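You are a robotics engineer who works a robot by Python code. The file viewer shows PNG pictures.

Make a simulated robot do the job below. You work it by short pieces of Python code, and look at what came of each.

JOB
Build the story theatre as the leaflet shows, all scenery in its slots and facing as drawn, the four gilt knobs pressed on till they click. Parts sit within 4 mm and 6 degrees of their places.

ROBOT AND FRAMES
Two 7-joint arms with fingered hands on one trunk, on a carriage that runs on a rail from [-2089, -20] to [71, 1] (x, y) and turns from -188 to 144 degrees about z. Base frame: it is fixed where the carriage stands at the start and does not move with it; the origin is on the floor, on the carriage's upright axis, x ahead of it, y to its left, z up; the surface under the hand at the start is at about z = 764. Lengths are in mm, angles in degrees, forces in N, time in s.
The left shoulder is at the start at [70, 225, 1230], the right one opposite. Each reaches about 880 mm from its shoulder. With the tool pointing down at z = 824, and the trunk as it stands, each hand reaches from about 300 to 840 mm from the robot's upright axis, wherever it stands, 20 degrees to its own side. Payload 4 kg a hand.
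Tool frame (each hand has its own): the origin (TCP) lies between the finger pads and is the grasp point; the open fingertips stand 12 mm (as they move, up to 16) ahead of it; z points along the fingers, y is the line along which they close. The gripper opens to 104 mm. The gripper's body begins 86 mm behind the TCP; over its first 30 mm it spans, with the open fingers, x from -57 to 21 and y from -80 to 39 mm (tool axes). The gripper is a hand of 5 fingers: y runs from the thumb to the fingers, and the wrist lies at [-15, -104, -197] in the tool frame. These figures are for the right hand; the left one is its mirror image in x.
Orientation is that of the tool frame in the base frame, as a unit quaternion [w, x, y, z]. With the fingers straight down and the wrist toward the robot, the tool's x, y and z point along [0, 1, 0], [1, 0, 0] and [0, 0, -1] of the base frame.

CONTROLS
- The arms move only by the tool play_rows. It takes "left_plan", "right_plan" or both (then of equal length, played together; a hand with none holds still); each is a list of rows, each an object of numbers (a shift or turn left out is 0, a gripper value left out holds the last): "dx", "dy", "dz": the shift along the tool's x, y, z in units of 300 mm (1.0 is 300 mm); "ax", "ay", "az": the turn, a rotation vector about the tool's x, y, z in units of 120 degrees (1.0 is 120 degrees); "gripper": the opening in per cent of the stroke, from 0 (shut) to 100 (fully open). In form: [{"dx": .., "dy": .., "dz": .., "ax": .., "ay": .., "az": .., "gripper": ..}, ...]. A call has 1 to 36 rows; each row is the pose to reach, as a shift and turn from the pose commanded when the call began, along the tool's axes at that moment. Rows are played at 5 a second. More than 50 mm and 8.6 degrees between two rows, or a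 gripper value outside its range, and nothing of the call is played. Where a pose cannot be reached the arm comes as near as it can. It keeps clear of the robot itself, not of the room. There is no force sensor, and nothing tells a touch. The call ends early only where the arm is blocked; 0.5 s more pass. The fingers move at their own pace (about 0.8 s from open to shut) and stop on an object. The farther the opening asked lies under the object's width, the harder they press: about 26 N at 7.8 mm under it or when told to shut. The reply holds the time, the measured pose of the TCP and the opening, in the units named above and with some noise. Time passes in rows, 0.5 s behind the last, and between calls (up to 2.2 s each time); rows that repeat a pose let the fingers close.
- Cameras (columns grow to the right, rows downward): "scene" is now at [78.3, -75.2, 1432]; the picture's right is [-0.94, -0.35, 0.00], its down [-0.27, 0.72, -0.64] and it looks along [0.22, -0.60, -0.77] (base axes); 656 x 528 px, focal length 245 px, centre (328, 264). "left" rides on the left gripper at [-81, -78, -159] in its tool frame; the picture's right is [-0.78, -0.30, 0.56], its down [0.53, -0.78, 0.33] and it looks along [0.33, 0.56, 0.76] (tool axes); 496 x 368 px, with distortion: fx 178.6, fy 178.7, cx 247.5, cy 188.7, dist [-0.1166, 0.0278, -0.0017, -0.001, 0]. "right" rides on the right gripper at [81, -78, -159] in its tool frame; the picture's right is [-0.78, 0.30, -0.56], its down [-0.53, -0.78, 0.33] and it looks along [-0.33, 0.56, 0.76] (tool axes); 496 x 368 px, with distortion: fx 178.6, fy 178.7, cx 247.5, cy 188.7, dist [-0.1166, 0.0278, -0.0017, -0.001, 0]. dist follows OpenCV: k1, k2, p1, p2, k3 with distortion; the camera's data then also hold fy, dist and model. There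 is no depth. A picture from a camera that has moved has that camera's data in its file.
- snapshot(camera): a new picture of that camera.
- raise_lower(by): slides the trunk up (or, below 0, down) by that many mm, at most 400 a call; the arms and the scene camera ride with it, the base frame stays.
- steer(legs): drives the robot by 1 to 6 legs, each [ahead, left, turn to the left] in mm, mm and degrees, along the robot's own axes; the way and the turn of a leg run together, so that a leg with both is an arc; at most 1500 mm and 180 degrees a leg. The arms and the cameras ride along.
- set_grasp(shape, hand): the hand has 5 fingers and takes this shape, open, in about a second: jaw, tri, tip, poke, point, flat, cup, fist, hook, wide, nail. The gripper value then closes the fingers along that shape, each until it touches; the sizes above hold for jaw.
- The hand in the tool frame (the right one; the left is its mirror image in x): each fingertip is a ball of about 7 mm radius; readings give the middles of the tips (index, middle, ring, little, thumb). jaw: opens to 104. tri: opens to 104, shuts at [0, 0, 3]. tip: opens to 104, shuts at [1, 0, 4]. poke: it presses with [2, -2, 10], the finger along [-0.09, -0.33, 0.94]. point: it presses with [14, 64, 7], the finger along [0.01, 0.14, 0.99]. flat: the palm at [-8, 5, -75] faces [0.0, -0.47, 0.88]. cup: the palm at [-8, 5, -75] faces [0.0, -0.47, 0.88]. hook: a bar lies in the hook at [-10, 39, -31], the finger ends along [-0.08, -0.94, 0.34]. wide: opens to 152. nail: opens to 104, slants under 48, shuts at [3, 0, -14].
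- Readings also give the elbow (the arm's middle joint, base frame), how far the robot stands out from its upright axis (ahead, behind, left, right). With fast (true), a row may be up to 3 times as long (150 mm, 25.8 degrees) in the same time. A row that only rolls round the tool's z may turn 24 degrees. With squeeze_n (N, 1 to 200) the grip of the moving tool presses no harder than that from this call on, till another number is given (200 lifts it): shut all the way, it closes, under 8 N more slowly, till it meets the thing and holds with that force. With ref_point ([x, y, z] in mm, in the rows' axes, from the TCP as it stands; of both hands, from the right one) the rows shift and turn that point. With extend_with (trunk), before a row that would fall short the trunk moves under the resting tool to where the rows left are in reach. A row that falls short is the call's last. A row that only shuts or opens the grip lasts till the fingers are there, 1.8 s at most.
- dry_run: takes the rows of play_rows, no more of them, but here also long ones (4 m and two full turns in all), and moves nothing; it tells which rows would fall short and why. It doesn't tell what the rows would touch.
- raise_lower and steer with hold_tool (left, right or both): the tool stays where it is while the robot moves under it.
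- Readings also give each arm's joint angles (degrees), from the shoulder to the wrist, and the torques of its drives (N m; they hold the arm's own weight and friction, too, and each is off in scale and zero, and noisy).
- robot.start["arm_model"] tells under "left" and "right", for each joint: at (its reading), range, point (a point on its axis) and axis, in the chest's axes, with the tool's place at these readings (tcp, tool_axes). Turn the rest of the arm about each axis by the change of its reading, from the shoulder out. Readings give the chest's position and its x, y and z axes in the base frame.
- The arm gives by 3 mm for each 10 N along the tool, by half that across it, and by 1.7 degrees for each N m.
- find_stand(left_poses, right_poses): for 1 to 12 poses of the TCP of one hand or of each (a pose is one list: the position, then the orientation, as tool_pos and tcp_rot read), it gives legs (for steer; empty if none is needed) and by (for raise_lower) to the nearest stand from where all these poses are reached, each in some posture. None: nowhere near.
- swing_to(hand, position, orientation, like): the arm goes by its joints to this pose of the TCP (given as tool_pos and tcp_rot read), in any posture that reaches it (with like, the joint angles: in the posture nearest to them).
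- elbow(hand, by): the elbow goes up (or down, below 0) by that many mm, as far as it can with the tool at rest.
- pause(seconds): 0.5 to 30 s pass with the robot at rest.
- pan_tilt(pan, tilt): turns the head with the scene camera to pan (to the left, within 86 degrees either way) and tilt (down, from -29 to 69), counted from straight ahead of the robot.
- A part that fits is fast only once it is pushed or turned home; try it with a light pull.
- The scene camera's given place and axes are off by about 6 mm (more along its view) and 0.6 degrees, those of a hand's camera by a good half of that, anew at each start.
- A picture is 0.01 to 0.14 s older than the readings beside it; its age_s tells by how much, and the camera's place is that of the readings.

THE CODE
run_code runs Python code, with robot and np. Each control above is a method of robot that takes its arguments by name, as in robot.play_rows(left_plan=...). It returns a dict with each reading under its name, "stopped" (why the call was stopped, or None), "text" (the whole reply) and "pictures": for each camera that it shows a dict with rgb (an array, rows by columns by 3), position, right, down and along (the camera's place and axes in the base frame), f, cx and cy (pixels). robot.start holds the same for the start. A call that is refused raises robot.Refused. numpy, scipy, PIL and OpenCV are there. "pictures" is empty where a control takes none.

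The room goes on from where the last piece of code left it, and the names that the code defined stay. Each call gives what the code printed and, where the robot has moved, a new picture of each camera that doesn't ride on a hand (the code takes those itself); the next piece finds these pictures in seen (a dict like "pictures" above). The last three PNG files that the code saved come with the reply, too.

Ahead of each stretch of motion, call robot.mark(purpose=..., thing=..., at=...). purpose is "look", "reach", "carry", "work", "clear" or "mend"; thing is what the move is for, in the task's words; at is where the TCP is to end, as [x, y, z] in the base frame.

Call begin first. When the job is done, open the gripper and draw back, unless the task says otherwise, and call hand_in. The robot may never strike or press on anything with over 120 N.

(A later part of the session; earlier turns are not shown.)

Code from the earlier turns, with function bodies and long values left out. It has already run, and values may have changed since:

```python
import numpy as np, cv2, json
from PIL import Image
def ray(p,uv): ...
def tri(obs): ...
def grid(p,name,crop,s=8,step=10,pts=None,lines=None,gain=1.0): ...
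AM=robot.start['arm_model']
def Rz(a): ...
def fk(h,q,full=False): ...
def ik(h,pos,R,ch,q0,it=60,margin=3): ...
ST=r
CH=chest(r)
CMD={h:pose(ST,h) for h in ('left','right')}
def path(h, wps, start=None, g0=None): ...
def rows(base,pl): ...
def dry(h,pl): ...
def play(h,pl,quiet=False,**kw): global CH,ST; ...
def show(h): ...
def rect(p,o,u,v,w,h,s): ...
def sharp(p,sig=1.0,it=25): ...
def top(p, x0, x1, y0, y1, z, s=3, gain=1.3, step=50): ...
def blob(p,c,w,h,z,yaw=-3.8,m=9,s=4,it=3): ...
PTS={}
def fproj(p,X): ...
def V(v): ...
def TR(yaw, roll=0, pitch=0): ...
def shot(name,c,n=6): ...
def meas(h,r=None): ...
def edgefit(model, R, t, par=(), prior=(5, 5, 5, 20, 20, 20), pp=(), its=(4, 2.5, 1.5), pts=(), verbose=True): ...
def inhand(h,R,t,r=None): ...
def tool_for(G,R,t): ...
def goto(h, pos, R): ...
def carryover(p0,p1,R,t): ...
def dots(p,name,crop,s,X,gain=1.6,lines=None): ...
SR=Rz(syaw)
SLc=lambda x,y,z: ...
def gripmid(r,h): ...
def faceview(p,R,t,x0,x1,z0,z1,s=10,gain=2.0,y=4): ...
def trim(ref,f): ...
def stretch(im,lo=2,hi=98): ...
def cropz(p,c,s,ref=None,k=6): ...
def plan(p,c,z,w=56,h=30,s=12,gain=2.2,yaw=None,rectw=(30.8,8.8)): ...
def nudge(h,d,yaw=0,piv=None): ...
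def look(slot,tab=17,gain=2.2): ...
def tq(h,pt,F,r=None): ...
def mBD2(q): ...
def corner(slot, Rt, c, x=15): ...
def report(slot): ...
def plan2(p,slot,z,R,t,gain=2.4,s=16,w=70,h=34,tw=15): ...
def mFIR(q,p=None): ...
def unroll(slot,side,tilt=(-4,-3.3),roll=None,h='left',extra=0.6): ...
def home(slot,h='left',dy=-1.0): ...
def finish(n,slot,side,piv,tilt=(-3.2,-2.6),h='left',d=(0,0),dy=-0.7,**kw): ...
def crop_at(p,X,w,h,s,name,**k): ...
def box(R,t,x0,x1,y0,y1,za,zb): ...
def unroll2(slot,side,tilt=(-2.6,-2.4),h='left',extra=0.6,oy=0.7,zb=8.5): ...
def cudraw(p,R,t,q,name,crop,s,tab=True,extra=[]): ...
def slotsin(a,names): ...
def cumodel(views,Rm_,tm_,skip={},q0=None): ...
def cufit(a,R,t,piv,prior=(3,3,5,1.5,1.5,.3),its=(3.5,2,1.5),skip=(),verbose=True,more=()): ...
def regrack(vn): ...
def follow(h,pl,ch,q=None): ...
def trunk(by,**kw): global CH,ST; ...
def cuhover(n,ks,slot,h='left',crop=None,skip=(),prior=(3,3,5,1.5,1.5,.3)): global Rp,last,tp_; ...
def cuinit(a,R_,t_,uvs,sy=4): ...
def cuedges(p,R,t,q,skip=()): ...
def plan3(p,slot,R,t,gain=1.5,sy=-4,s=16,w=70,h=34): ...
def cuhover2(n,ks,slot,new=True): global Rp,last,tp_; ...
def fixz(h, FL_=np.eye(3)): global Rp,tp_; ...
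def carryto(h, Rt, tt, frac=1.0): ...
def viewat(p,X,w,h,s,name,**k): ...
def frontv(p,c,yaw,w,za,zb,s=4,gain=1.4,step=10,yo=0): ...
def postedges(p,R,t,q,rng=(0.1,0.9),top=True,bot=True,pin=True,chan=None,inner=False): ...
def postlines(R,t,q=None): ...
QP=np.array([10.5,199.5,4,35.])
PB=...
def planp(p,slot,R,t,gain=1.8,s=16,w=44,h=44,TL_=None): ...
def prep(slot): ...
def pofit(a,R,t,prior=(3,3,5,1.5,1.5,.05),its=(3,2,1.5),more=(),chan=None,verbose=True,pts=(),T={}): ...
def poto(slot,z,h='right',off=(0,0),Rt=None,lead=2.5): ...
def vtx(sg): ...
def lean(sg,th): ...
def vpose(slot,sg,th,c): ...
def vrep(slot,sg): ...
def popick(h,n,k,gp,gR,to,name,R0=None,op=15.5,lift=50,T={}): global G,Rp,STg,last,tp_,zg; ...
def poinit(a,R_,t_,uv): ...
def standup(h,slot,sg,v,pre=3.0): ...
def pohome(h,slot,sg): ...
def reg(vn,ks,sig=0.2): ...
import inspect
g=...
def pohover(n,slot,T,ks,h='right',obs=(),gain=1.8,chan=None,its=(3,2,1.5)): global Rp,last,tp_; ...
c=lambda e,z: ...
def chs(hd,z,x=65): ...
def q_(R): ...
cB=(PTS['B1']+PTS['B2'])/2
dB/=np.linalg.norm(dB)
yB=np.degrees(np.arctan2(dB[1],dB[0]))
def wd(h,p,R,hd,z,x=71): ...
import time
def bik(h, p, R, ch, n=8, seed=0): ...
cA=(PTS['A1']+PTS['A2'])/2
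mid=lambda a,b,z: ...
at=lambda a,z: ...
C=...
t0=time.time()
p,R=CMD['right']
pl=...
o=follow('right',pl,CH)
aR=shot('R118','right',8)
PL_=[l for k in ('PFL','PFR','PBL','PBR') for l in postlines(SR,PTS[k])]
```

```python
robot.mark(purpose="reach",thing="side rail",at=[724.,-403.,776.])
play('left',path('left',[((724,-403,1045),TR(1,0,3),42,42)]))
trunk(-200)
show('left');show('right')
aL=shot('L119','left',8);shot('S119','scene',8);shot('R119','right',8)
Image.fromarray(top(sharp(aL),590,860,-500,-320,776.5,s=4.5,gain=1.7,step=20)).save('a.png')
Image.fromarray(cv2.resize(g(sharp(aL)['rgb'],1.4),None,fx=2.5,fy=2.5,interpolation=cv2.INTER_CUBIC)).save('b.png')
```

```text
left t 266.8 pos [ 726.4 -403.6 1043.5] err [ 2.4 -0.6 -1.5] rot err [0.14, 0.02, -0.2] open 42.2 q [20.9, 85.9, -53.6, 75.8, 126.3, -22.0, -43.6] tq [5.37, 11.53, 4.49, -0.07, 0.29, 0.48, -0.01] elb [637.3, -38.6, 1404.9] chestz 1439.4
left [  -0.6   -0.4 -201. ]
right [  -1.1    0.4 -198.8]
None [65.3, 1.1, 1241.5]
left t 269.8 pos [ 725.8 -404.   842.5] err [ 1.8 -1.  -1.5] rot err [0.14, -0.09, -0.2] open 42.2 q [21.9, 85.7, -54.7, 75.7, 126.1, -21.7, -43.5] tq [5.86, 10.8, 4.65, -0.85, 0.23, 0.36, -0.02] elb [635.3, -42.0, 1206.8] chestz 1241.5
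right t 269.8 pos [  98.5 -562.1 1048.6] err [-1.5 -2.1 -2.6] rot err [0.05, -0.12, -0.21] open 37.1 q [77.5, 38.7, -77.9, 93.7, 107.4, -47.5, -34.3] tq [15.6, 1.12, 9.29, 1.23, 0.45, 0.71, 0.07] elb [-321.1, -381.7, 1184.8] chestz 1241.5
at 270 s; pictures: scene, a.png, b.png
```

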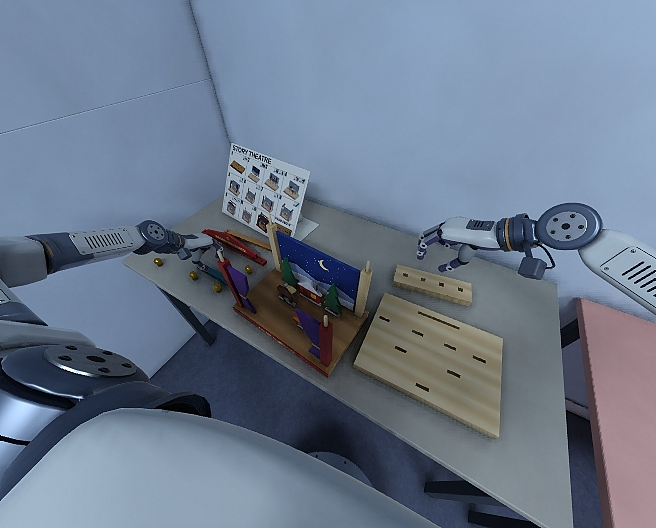

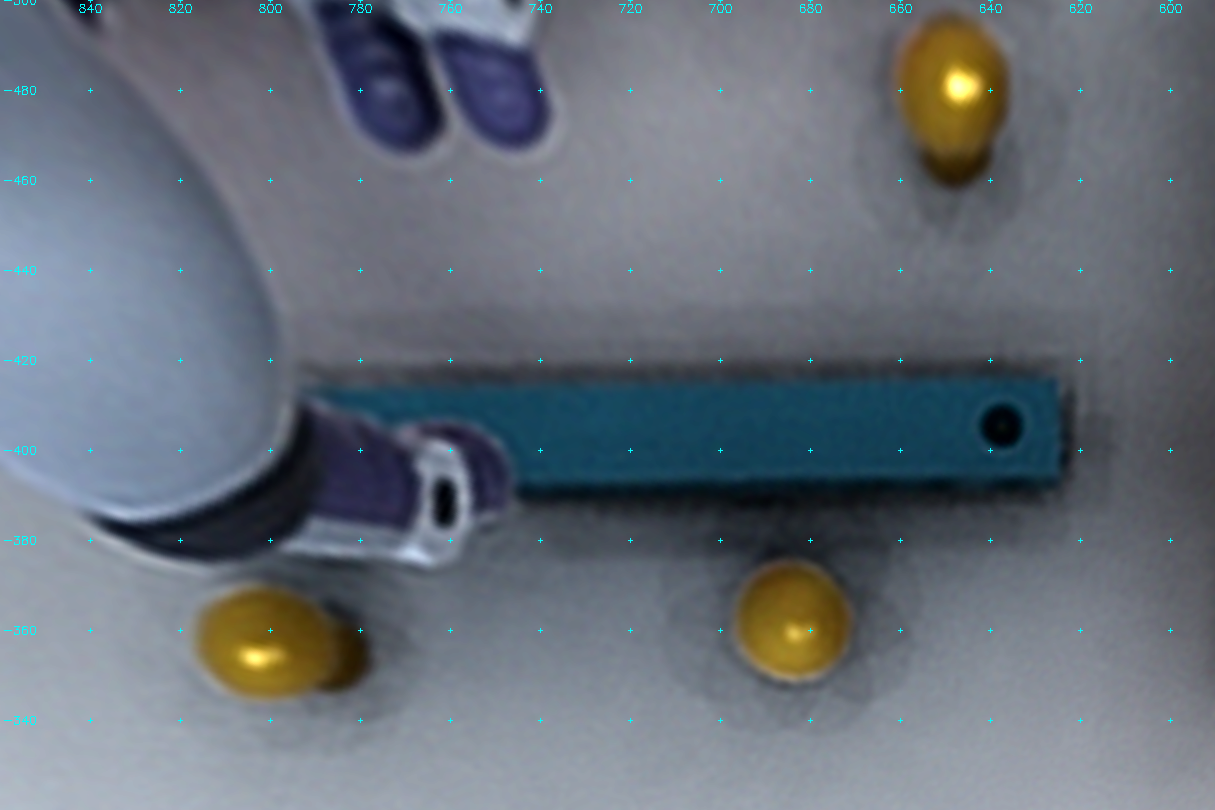

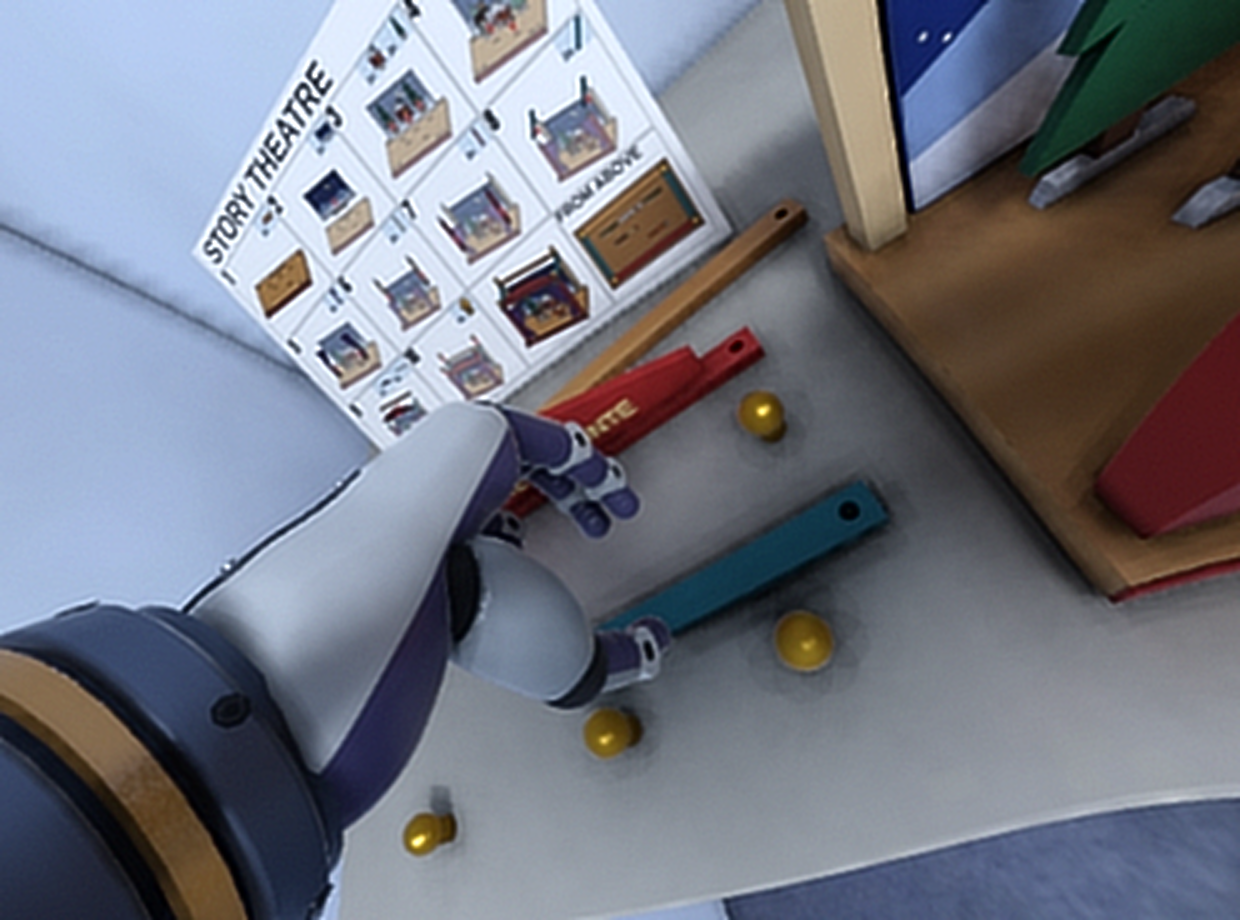

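```python
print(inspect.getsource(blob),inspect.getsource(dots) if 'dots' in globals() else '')
def holec(p,X,r=7.5,z=None,chan=None):
    # centre and size of a dark round hole on a level face
    z=X[2] if z is None else z;c=np.array([X[0],X[1],z],float);s=8
    for it in range(3):
        im=rect(p,c+[-r-2,-r-2,0],np.array([1.,0,0]),np.array([0,1.,0]),2*r+4,2*r+4,s).astype(float)
        im=im.sum(2) if chan is None else im@np.array(chan,float)
        a,b=np.meshgrid(np.arange(0,2*r+4,1/s)-r-2,np.arange(2*r+4,0,-1/s)-r-2);d=np.hypot(a,b)
        bg=np.median(im[(d>r)&(d<r+1.5)]);lo=np.percentile(im[d<r],3);w=np.clip(((bg+lo)/2-im)/(bg-lo)*4+.5,0,1)*(d<r)
        c=c+[(w*a).sum()/w.sum(),(w*b).sum()/w.sum(),0]
    return c,2*np.sqrt(w.sum()/s/s/np.pi)
obs=[]
for n in ('L119','L30','L32','L34','L46c','L46b','L44','L95','L96','L94','L93','S107','S119'):
    p=V(n);p=sharp(p) if n[0]=='L' else p
    try:
        c,d=holec(p,np.array([636.5,-405,776.5]));print(n,c,round(d,1),np.array(p['position']))
        if 7<d<12: obs.append((p,fproj(p,c[None])[0]))
    except Exception as e: print(n,e)
print(tri(obs))
A=np.array([1018,-681,767.]);B=np.array([598,-646,767.]);u=(B-A)/np.linalg.norm(B-A);w=np.cross(u,[0,0,1.]);w=w*np.sign(-w[1]);vv=w*0.52+np.array([0,0,.854])
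Image.fromarray(g(rect(sharp(aL),A,u,vv,330,110,4.5),1.2)).save('a.png')
p=sharp(V('L46c'));Image.fromarray(top(p,595,735,-420,-340,776.5,s=9,gain=2,step=10)).save('b.png');print(p['position'])
```

```text
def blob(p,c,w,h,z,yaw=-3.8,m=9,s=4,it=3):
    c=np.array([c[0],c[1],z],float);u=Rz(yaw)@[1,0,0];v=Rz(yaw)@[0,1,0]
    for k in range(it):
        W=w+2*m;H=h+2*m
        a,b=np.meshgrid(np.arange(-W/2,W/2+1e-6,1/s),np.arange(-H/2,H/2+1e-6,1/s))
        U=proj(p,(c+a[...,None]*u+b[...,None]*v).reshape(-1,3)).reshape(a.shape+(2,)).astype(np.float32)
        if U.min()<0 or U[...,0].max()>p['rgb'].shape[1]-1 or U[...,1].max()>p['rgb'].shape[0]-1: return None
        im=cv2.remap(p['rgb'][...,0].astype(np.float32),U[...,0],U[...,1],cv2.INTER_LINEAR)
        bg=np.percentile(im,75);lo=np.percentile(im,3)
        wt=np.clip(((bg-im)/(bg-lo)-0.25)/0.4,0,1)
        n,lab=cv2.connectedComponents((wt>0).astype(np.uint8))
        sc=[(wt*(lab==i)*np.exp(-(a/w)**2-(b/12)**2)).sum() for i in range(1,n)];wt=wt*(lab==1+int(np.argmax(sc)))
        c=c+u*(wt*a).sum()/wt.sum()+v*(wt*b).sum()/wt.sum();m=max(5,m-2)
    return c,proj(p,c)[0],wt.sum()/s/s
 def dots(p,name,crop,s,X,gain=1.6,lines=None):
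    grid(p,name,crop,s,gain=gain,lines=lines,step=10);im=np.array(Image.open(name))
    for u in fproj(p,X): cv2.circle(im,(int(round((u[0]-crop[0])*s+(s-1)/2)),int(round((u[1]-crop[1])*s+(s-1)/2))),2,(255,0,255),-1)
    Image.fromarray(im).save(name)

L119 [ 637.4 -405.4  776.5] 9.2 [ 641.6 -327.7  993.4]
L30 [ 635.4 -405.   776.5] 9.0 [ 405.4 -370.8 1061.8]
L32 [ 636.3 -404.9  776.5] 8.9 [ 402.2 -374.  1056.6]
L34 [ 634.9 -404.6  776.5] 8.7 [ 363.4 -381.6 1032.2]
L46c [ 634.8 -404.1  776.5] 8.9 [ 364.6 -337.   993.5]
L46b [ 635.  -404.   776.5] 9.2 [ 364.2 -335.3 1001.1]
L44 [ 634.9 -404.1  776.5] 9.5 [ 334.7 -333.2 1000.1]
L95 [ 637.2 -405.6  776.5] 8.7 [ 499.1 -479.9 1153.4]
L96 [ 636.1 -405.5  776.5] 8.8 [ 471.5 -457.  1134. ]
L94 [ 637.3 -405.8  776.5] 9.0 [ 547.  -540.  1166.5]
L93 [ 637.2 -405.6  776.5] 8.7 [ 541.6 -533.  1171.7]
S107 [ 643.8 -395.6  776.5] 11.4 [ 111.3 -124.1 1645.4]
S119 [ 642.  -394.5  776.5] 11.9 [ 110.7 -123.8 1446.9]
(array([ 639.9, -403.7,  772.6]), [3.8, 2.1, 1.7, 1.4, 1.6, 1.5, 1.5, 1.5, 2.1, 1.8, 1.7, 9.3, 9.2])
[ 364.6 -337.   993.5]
at 270 s; pictures: a.png, b.png
```

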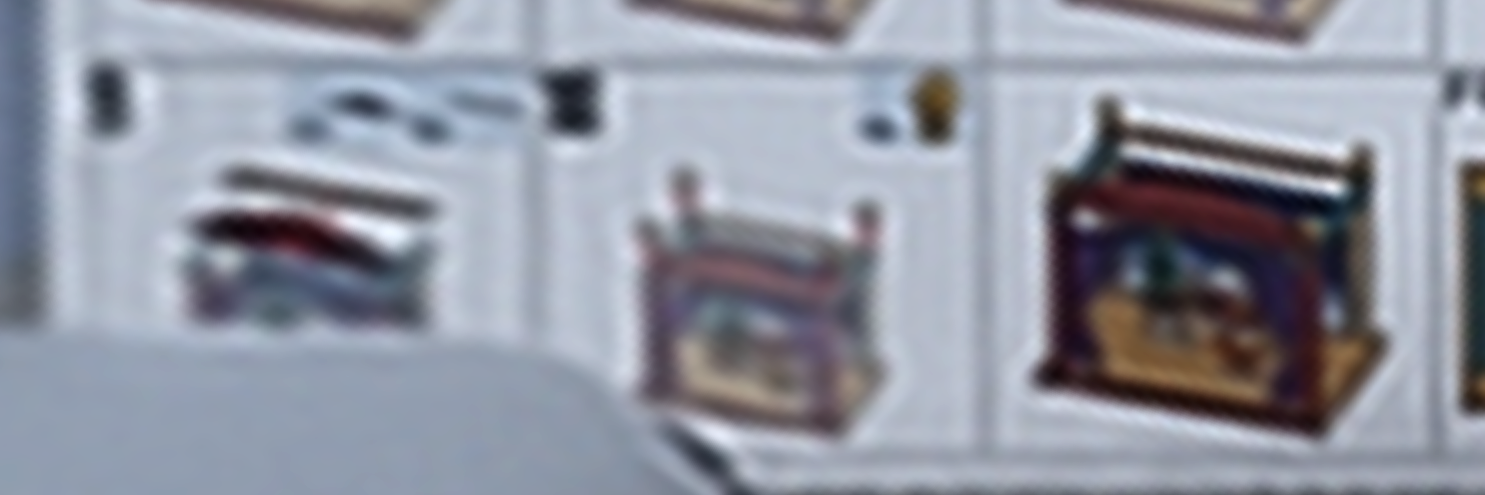

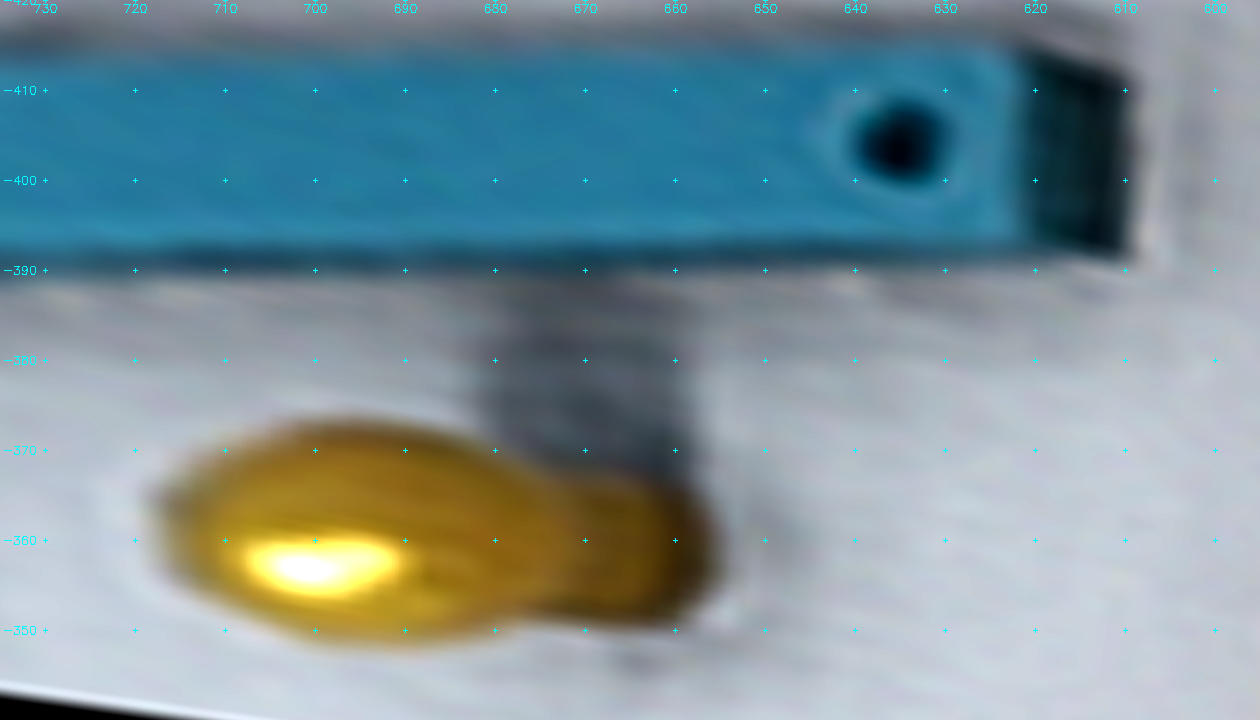

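```python
X,r=tri(obs[:11]);print(X,r)
h='left';gR=TR(0.9,0,3);gp=np.array([725.6,-405.0,775.0])
w=goto(h,gp+[0,0,18],gR);play(h,path(h,[(*w,36,26)]))
w=goto(h,gp,gR);play(h,path(h,[(*w,33,9)]));print(ST['left_fingertips'])
p,R=meas(h);print([p+R@np.array(t) for t in ST['left_fingertips']])
aL=shot('L120','left',8)
RA=Rz(0.9);tA=np.array([725.6,-403.8,774.4])
def raillines(R,t,L=100.7,Hh=88.2,W=11,T=10,r=4.5):
    th=np.linspace(0,2*np.pi,13)
    return box(R,t,-L,L,-W,W,-T,0)+[[R@[s*Hh+r*np.cos(a),r*np.sin(a),0]+t for a in th] for s in(-1,1)]
grid(sharp(aL),'a.png',(210,170,380,270),7,gain=2,lines=raillines(RA,tA),step=10)
```

```text
[ 637.6 -405.1  774.4] [1.0, 0.4, 0.4, 0.4, 0.3, 0.4, 0.4, 0.4, 0.4, 0.2, 0.2]
left t 270.9 pos [ 725.7 -404.9  793.8] err [ 1.9 -0.9 -0.7] rot err [0.24, -0.05, 0.15] open 38.4 q [18.9, 79.1, -53.3, 69.1, 129.4, -20.2, -50.4] tq [6.85, 11.68, 4.19, 0.1, 0.1, 0.45, 0.04] elb [628.7, -50.8, 1172.5] chestz 1241.4
left t 271.9 pos [ 727.  -404.4  777. ] err [ 3.3 -0.3  1.3] rot err [0.0, 0.41, 0.09] open 34.3 q [17.2, 76.1, -51.0, 65.6, 131.9, -21.4, -55.2] tq [5.13, 10.69, 2.9, -0.01, -0.16, 0.22, -0.02] elb [621.6, -57.6, 1154.3] chestz 1241.5
[[-9.2, 23.5, 4.0], [8.3, 24.1, 4.2], [25.5, -7.1, -55.8], [36.2, -9.0, -61.9], [0.1, -24.6, 3.2]]
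[array([ 718.1, -428.2,  774.4]), array([ 735.6, -428.6,  774.1]), array([ 752.8, -393.9,  832.1]), array([ 763.6, -391.5,  838. ]), array([ 726.7, -380. ,  772.5])]
at 272 s; pictures: scene, a.png
```

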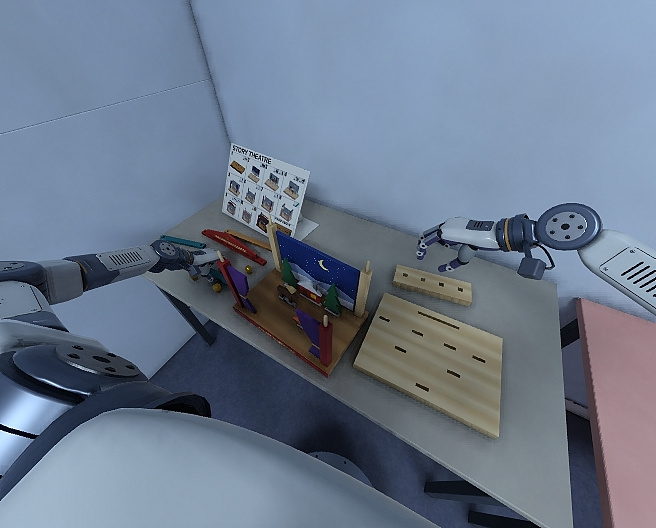

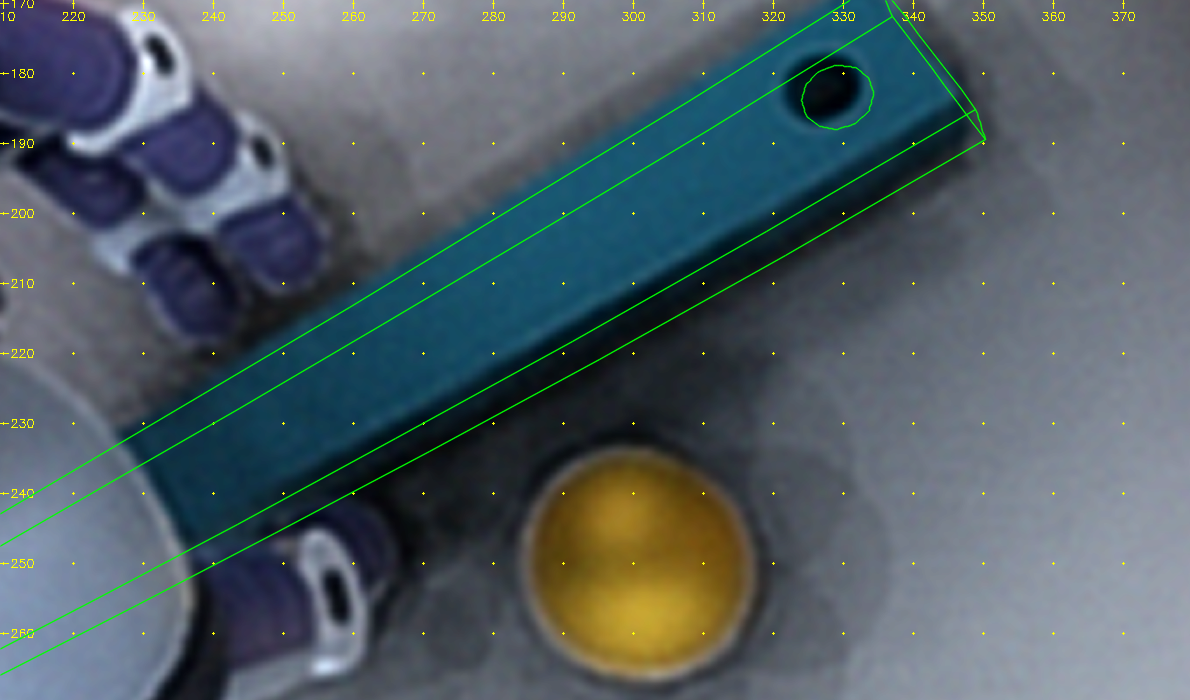

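```python
p,R=CMD[h];R2=TR(0.9,0,1.3)@TR(0.9,0,3).T@R
play(h,path(h,[(p+[-0.5,0,-0.7],R2,26),(None,None,15.5)]));print(ST['left_fingertips'])
p,R=meas(h);print([p+R@np.array(t) for t in ST['left_fingertips']])
aL=shot('L121g','left',8)
grid(sharp(aL),'a.png',(210,160,380,270),7,gain=2,lines=raillines(RA,tA),step=10)
```

```text
left t 273.1 pos [ 725.2 -405.3  774.5] err [ 2.  -1.2 -0.5] rot err [-0.21, 0.05, 0.1] open 21.9 q [19.7, 76.1, -53.6, 65.8, 127.9, -21.5, -51.1] tq [5.75, 10.84, 3.18, 0.51, 0.02, 0.15, 0.03] elb [626.4, -58.7, 1156.2] chestz 1241.4
[[-9.2, 17.7, 3.0], [7.9, 17.2, 3.3], [24.9, -7.2, -61.6], [35.8, -8.0, -68.0], [-0.8, -14.2, 0.3]]
[array([ 716.3, -423.2,  772.1]), array([ 733.4, -422.5,  771.7]), array([ 750.1, -395.8,  835.8]), array([ 761. , -394.7,  842.1]), array([ 724.2, -391.1,  773.8])]
at 273 s; pictures: scene, a.png
```

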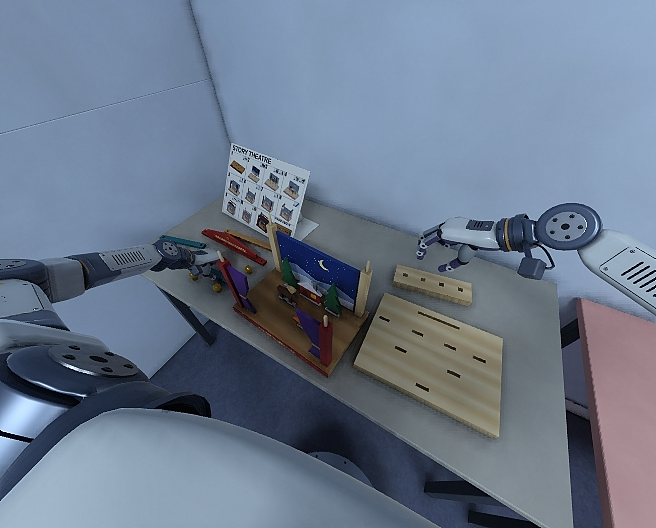

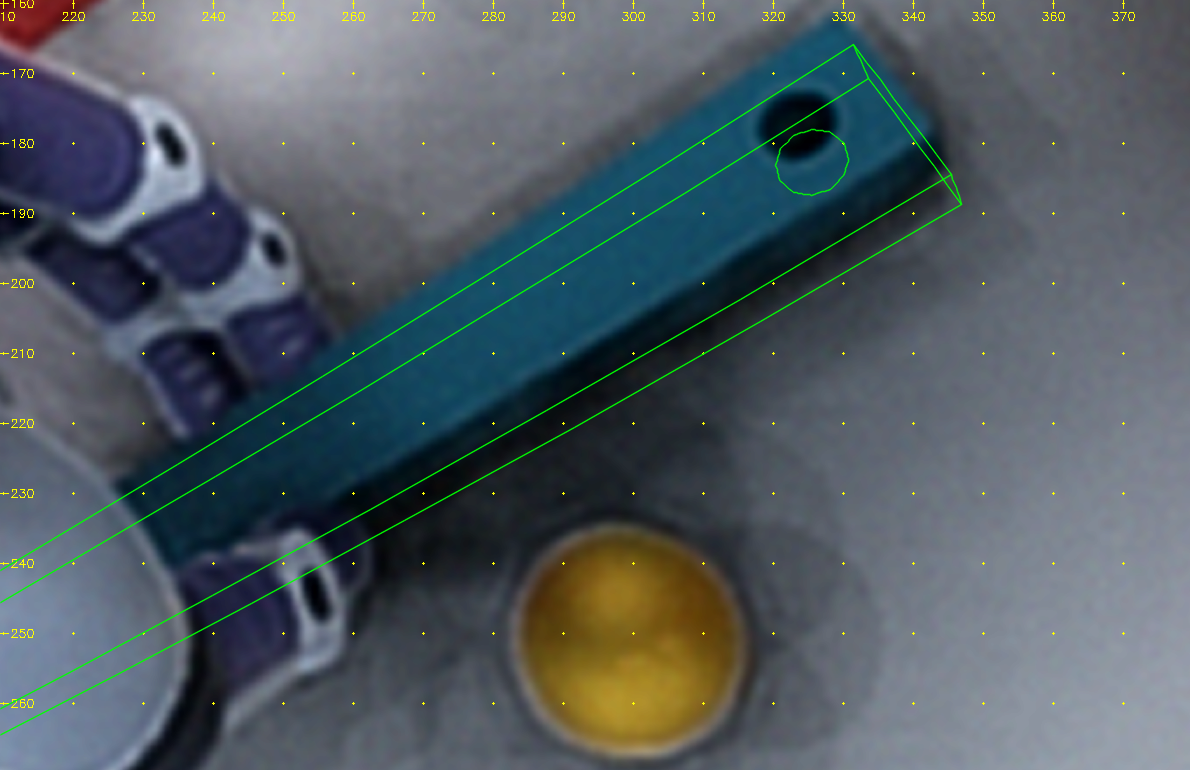

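```python
RL=dict(L=100.7,H=88.2,W=11,T=10)
def railfit(views,R,t,prior=(4,4,4,2,2,.3),its=(3,2,1.5),pts=(),verbose=True,P=None,chan=None):
    # views: (cam, {edge:(t0,t1,n)}); edges along x run from -x to +x; names: top/bottom + y side, ends + top/bottom
    P=P or RL;L,W,T=P['L'],P['W'],P['T']
    E={'t+':((-L,W,0),(L,W,0)),'t-':((-L,-W,0),(L,-W,0)),'b+':((-L,W,-T),(L,W,-T)),'b-':((-L,-W,-T),(L,-W,-T)),
       'et-':((-L,-W,0),(-L,W,0)),'et+':((L,-W,0),(L,W,0)),'eb-':((-L,-W,-T),(-L,W,-T)),'eb+':((L,-W,-T),(L,W,-T)),
       'v--':((-L,-W,-T),(-L,-W,0)),'v-+':((-L,W,-T),(-L,W,0)),'v+-':((L,-W,-T),(L,-W,0)),'v++':((L,W,-T),(L,W,0))}
    m=lambda q:[(p,*E[k.rstrip('abc ') if k not in E else k],dict(n=v[2],t0=v[0],t1=v[1],chan=(v[3] if len(v)>3 else chan))) for p,D in views for k,v in D.items()]
    R1,t1,_=edgefit(m,R,t,(),prior=prior,pp=(),its=its,pts=pts,verbose=verbose);return R1,t1
EL={'t+':(.03,.42,12),'t-':(.03,.42,12),'et-':(.2,.8,5)}
c,d=holec(sharp(aL),np.array([638,-410,774.4]));print(c,d)
Rr,tr=railfit([(aL,EL)],Rz(2),np.array([726.,-407.5,774.4]),prior=(.01,.01,4,3,3,.01),pts=[(aL,(-88.2,0,0),fproj(aL,c[None])[0])]*4)
G=inhand(h,Rr,tr);print(G);Gg=G;ag=aL
robot.mark(purpose="carry",thing="side rail",at=[231.,-417.,1002.])
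p,R=CMD[h];play(h,path(h,[(p+[0,0,12],R,None,6),(p+[0,0,45],R,None,17)]));print(ST['left_fingertips'])
aL=shot('L121l','left',8);R_,t_=carryover(ag,aL,Rr,tr)
grid(sharp(aL),'a.png',(210,160,380,270),7,gain=2,lines=raillines(R_,t_),step=10)
aS=shot('S121','scene',8);aR=shot('R121','right',8)
viewat(aS,t_,70,56,14,'b.png',gain=1.6,lines=raillines(R_,t_),step=10)
```

```text
[ 636.4 -410.7  774.4] 9.40000032105512
edges [(12, -0.07, 0.1), (12, 0.12, 0.08), (5, 0.16, 0.08)]
eul(yaw,x,y) [2.04, 0.0, 0.0] t [ 724.3 -407.4  774.4] par [] sd [0.01, 0.01, 0.15, 0.1, 0.17, 0.01]
(array([[ 1., -0., -0.],
       [-0., -1.,  0.],
       [-0., -0., -1.]]), array([-0.9,  2.1,  0.2]))
left t 274.4 pos [ 726.5 -405.5  818.9] err [ 3.3 -1.4 -1.1] rot err [-0.21, 0.05, 0.1] open 21.4 q [21.4, 82.1, -54.3, 72.1, 124.5, -22.4, -44.0] tq [6.57, 11.22, 4.63, -0.38, 0.24, 0.43, 0.02] elb [631.3, -47.2, 1185.4] chestz 1241.6
[[-8.7, 17.8, 3.3], [9.3, 17.2, 3.1], [25.5, -5.3, -66.1], [36.6, -6.5, -70.8], [-1.2, -13.8, 2.0]]
at 274 s; pictures: scene, a.png, b.png
```

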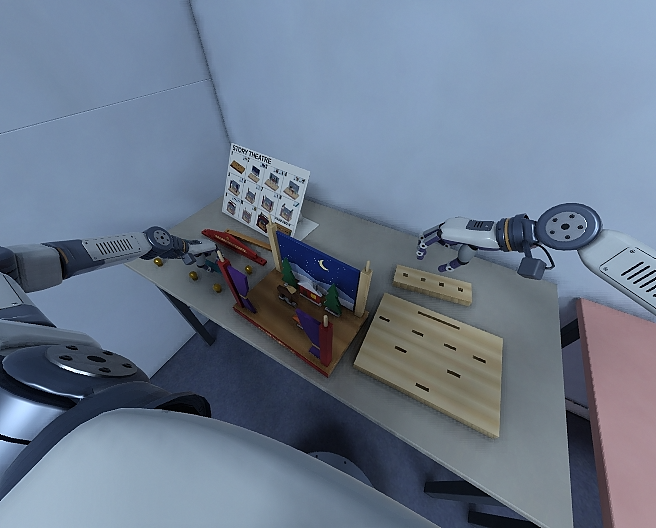

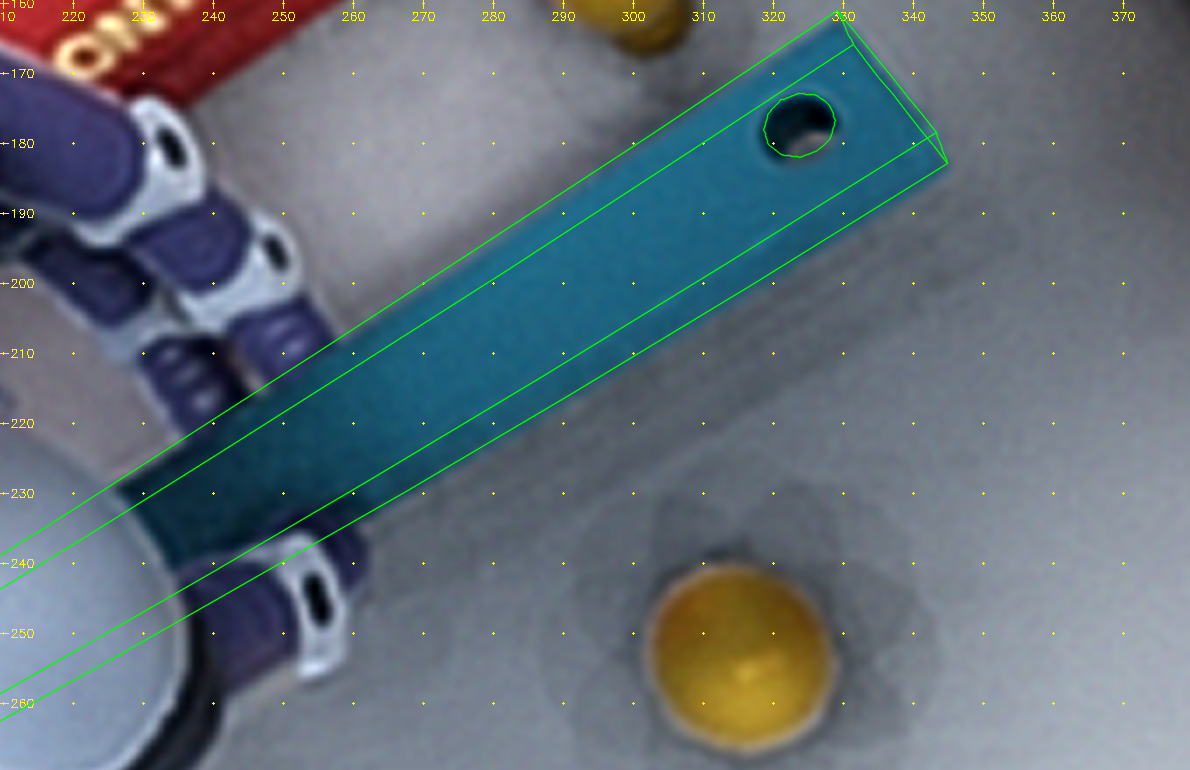

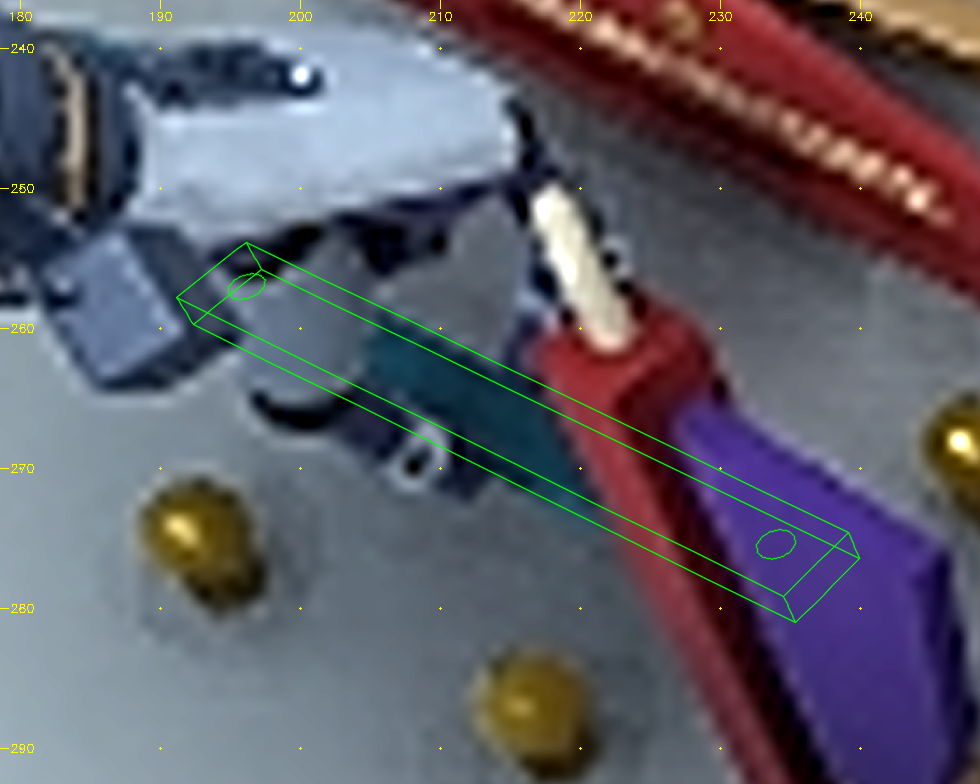

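```python
def pinlines(k,R=None,t=None,r=4):
    R=SR if R is None else R;t=PTS[k] if t is None else t;th=np.linspace(0,2*np.pi,13)
    return box(R,t,-11,11,-11,11,150,200)+[[R@[r*np.cos(a),r*np.sin(a),z]+t for a in th] for z in(200,235)]
def tile(p,X,w,h,s,gain=1.5,lines=None):
    viewat(p,X,w,h,s,'t.png',gain=gain,lines=lines,step=0);return np.array(Image.open('t.png'))[:int(h*s)-s,:int(w*s)-s]
rowsI=[]
for p in (aR,aS):
    rowsI.append(np.hstack([tile(p,PTS[k]+[0,0,212],40,44,8,1.3,pinlines(k)) for k in ('PFR','PBR','PFL','PBL')]))
    rowsI.append(np.hstack([tile(p,PTS[k]+[0,0,212],40,44,8,1.3) for k in ('PFR','PBR','PFL','PBL')]))
Image.fromarray(np.vstack(rowsI)).save('a.png')
Image.fromarray(np.hstack([tile(V('R107'),PB['T4']+[0,0,220],44,36,14,1.5),tile(sharp(V('L103')),np.array(V('L103')['position'])+ray(V('L103'),(236,217))[1]*150,44,36,14,1.8)])).save('b.png');print(QP)
```

```text
[ 10.8 199.5   4.   35. ]
at 274 s; pictures: a.png, t.png, b.png
```

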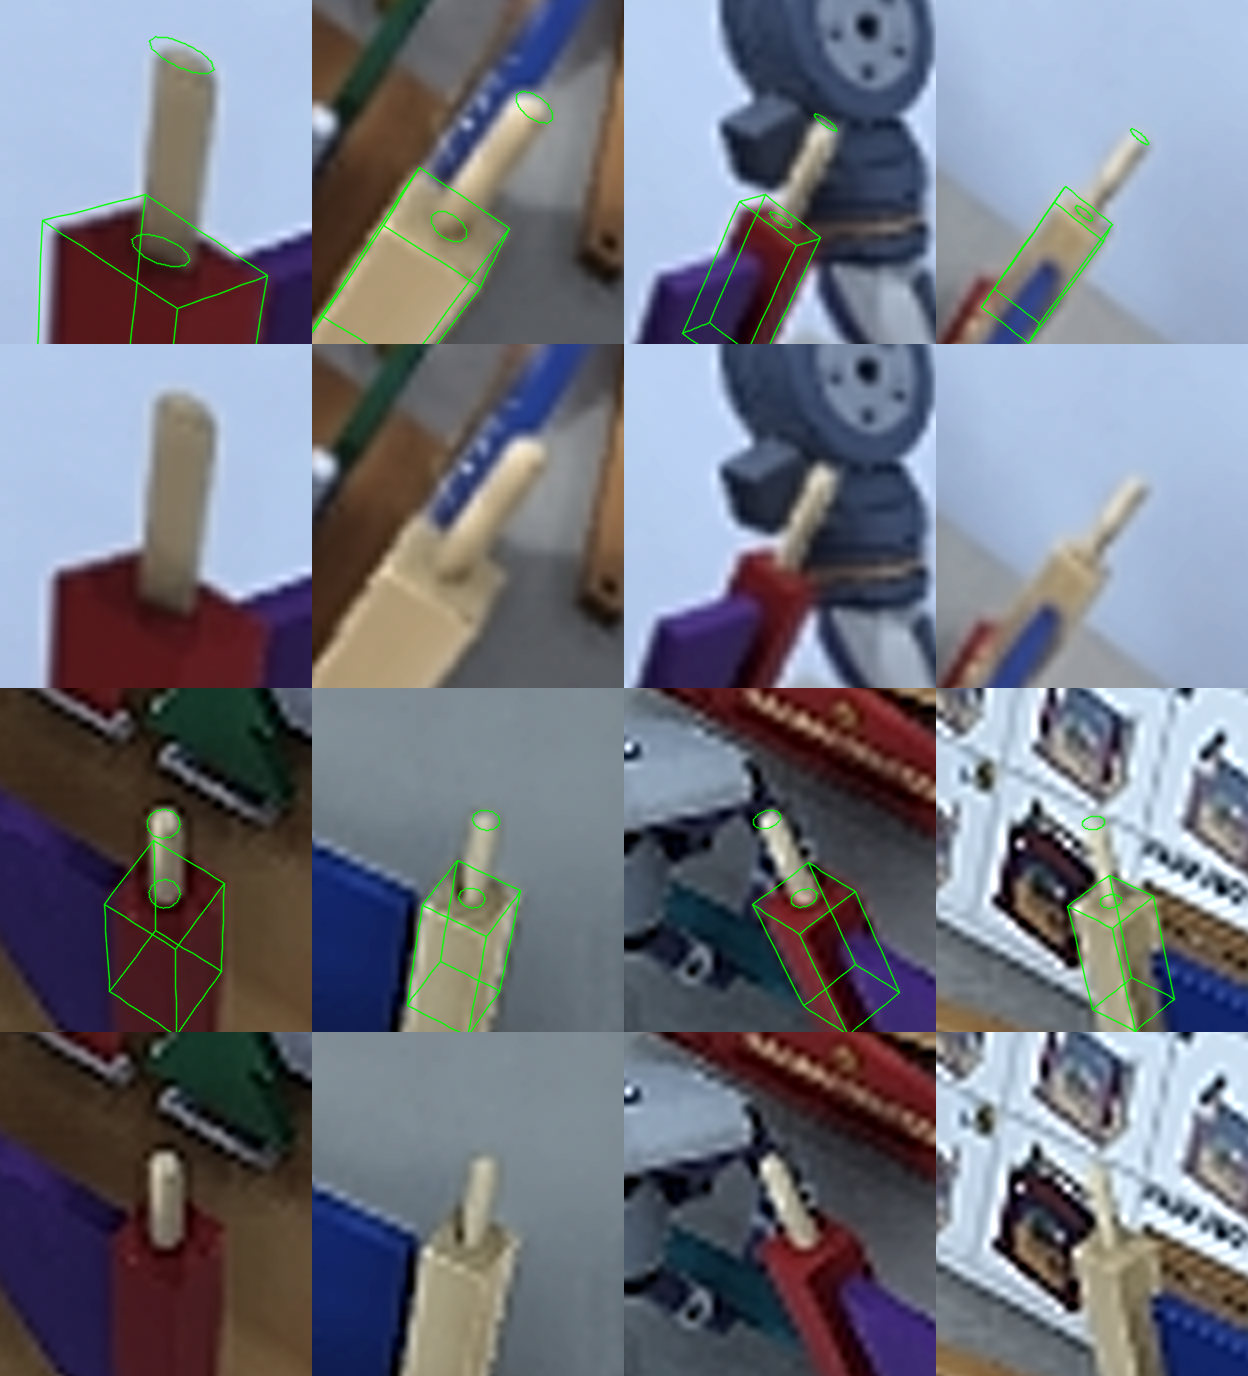

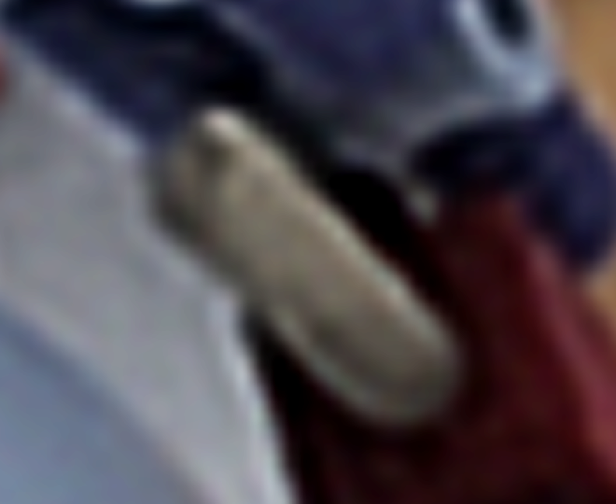

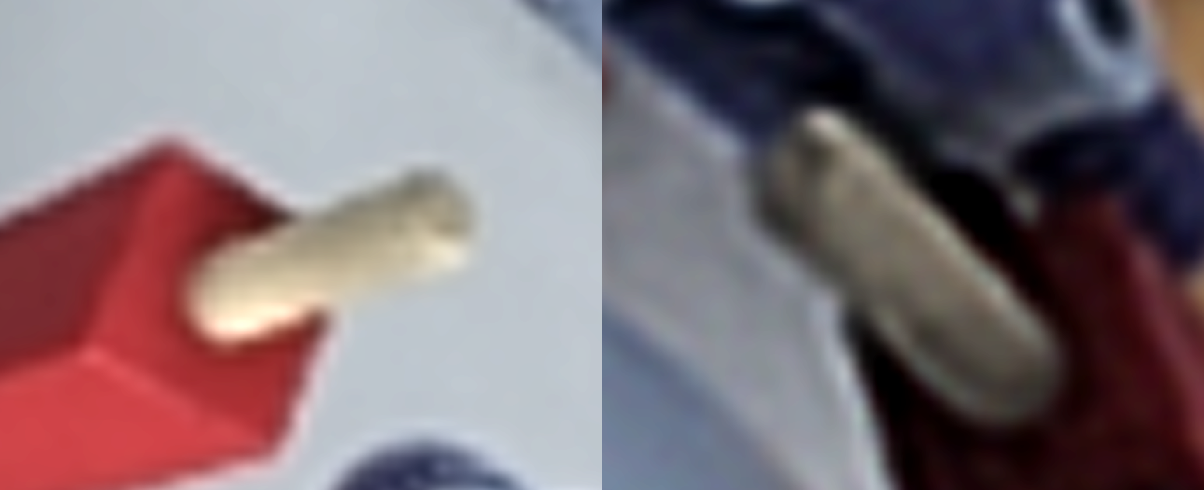

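```python
c,d=holec(sharp(aL),R_@[-88.2,0,0]+t_);print(c-(R_@[-88.2,0,0]+t_),d)
EL={'b+':(.03,.42,12),'t-':(.03,.42,12),'et-':(.2,.8,5)}
G=inhand(h,R_,t_)
RR=SR@Rz(-90);cR=mid('PFR','PBR',1046.)
W=[(*tool_for(G,Rz(-13),[720,-402,930]),None,42),(*tool_for(G,Rz(-33),[690,-400,1062]),None,42),(*tool_for(G,Rz(-68),[450,-410,1076]),None,42),(*tool_for(G,RR,cR+[22,0,16]),None,42),(*tool_for(G,RR,cR),None,16)]
pl=path(h,W);print(len(pl))
for (q,e,m),x in zip(follow(h,pl,CH),pl):
    T_,RT,pts,axs=fk(h,q,True);print(x[0],q,round(m),'elbow',CH[0]+CH[1]@pts[3])
print(dry(h,pl))
```

```text
[ 0.3 -0.5  0. ] 7.864032973005394
20
[ 722.2 -403.1  856.7] [ 21.9  86.2 -52.2  75.3 127.2 -27.5 -48.2] 37 elbow [ 635.9  -39.  1210.6]
[ 721.3 -402.   893.5] [ 23.   89.3 -50.2  76.5 130.  -33.4 -52.9] 34 elbow [ 636.9  -32.7 1228.6]
[ 720.3 -401.   930.2] [ 24.9  91.7 -48.1  76.9 131.5 -40.  -56.4] 33 elbow [ 636.9  -27.4 1242.6]
[ 712.9 -400.5  963.2] [ 26.9  93.4 -45.9  77.9 131.3 -46.1 -58.4] 33 elbow [ 636.4  -23.1 1253. ]
[ 705.5 -400.1  996.2] [ 29.   94.3 -43.   78.2 130.4 -52.8 -59.7] 34 elbow [ 635.9  -20.3 1259.2]
[ 698.1 -399.6 1029.2] [ 31.2  94.3 -39.3  78.  128.7 -60.2 -60.6] 35 elbow [ 635.8  -19.8 1260.7]
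[ 690.7 -399.1 1062.2] [ 33.7  93.1 -34.6  77.2 125.9 -68.5 -60.8] 38 elbow [ 636.3  -23.  1256.7]
[ 650.7 -400.9 1064.6] [ 33.7  93.8 -34.6  83.6 126.4 -68.2 -60.8] 38 elbow [ 635.9  -20.8 1259.9]
[ 610.8 -402.7 1066.9] [ 34.2  93.2 -33.7  89.3 125.5 -68.9 -60. ] 39 elbow [ 636.2  -22.7 1257.2]
[ 570.8 -404.4 1069.2] [ 34.9  91.2 -32.2  94.4 123.5 -70.4 -58.4] 41 elbow [ 636.9  -29.2 1248.3]
[ 530.9 -406.2 1071.6] [ 36.3  87.8 -30.6  98.9 120.7 -73.  -56.2] 42 elbow [ 637.2  -40.9 1232.9]
[ 491.  -407.9 1073.9] [ 38.6  83.  -29.5 102.8 117.5 -76.4 -53.5] 39 elbow [ 635.9  -58.8 1212.5]
[ 451.  -409.7 1076.2] [ 41.7  77.4 -29.6 106.  114.4 -80.2 -50.7] 35 elbow [ 631.6  -82.7 1190.5]
[ 411.7 -411.2 1073.4] [ 44.5  71.9 -31.  108.8 111.7 -82.5 -48.2] 32 elbow [ 624.3 -108.1 1171. ]
[ 372.3 -412.8 1070.6] [ 47.4  66.  -33.2 110.9 109.2 -84.6 -46.1] 30 elbow [ 613.2 -136.5 1153.4]
[ 333.  -414.4 1067.8] [ 50.2  59.9 -35.9 112.2 106.9 -86.5 -44.3] 28 elbow [ 598.2 -166.8 1138.4]
[ 293.6 -415.9 1065. ] [ 52.8  53.6 -38.9 112.6 104.9 -88.  -43. ] 27 elbow [ 579.2 -197.7 1126.1]
[ 254.3 -417.5 1062.2] [ 55.3  47.2 -42.1 112.2 103.1 -89.3 -42.3] 26 elbow [ 556.3 -228.2 1116.6]
[ 243.3 -417.5 1054.2] [ 54.8  46.1 -43.1 112.6 101.5 -88.2 -41.6] 27 elbow [ 551.4 -231.7 1111.7]
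[ 232.3 -417.5 1046.2] [ 54.3  44.8 -44.2 112.9  99.9 -87.2 -40.8] 28 elbow [ 546.1 -235.3 1106.8]
every row is in reach
left fingertips at the last pose, as now bent (base frame): [[218.0, -409.0, 1045.0], [217.0, -426.0, 1045.0], [240.0, -444.0, 1113.0], [240.0, -456.0, 1118.0], [249.0, -419.0, 1045.0]]
at 274 s; pictures: scene
```

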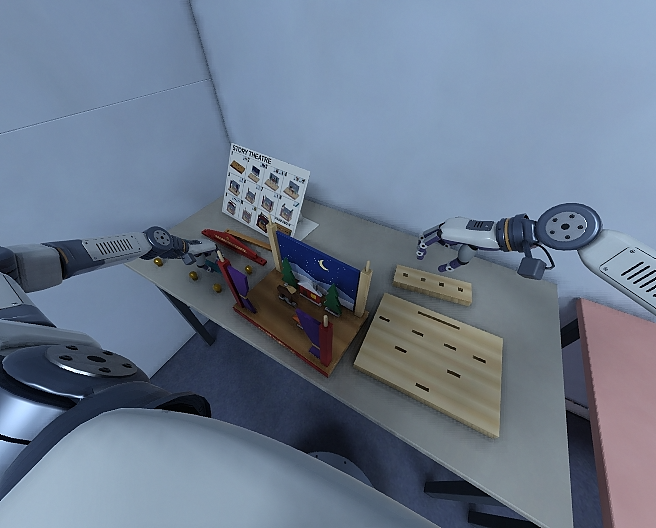

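```python
def armclear(h,X,q=None,ch=None):
    ch=ch or CH;T_,RT,pts,axs=fk(h,np.array(ST[h+'_joint angles'] if q is None else q,float),True);P_=[ch[0]+ch[1]@pts[i] for i in(1,3,5)]
    def sd(A,B): t=np.clip((X-A)@(B-A)/((B-A)@(B-A)),0,1);return np.linalg.norm(A+t*(B-A)-X)
    return round(min(sd(P_[0],P_[1]),sd(P_[1],P_[2])))
PIN={k:PTS[k]+[0,0,234.5] for k in ('PFL','PFR','PBL','PBR')}
play(h,pl[:14])
o=follow(h,pl[14:],CH);cl=[armclear(h,PIN['PFL'],q) for q,e,m in o];print(cl,o[-1][0])
if min(cl)>120:
    play(h,pl[14:]);print(armclear(h,PIN['PFL']),ST['left_fingertips'])
    b=shot('L122','left',8);aS=shot('S122','scene',8);aR=shot('R122','right',8)
    R_,t_=carryover(aL,b,R_,t_);aL=b
    LN=raillines(R_,t_)+pinlines('PFR')+pinlines('PBR')
    grid(sharp(aL),'a.png',(210,140,380,270),7,gain=1.6,lines=LN,step=10)
    grid(aR,'b.png',(0,40,260,230),5,gain=1.3,lines=LN,step=10)
    viewat(aS,t_,110,110,9,'c.png',gain=1.6,lines=LN,step=10)
```

```text
left t 277.8 pos [ 416.8 -408.5 1074.7] err [5.1 2.7 1.3] rot err [0.09, 0.09, 0.19] open 20.7 q [46.1, 73.8, -33.3, 108.6, 113.5, -81.6, -49.4] tq [8.07, 5.89, 5.17, 0.68, 0.8, 0.48, -0.02] elb [628.2, -103.4, 1179.3] chestz 1239.6
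[201, 185, 167, 148, 143, 138] [ 55.7  45.7 -45.7 113.  100.9 -86.2 -40.9]
left t 279.6 pos [ 233.3 -417.6 1045.9] err [ 1.  -0.1 -0.3] rot err [0.12, 0.08, 0.06] open 21.3 q [56.1, 46.2, -46.1, 112.8, 101.6, -85.9, -41.2] tq [11.27, 2.26, 4.8, 2.11, 0.74, 0.52, -0.03] elb [549.5, -234.5, 1114.9] chestz 1239.4
140 [[-8.3, 16.8, 3.0], [9.3, 17.2, 3.1], [25.5, -5.3, -66.1], [36.6, -6.5, -70.8], [-0.9, -14.5, 1.4]]
at 280 s; pictures: scene, a.png, b.png, c.png
```

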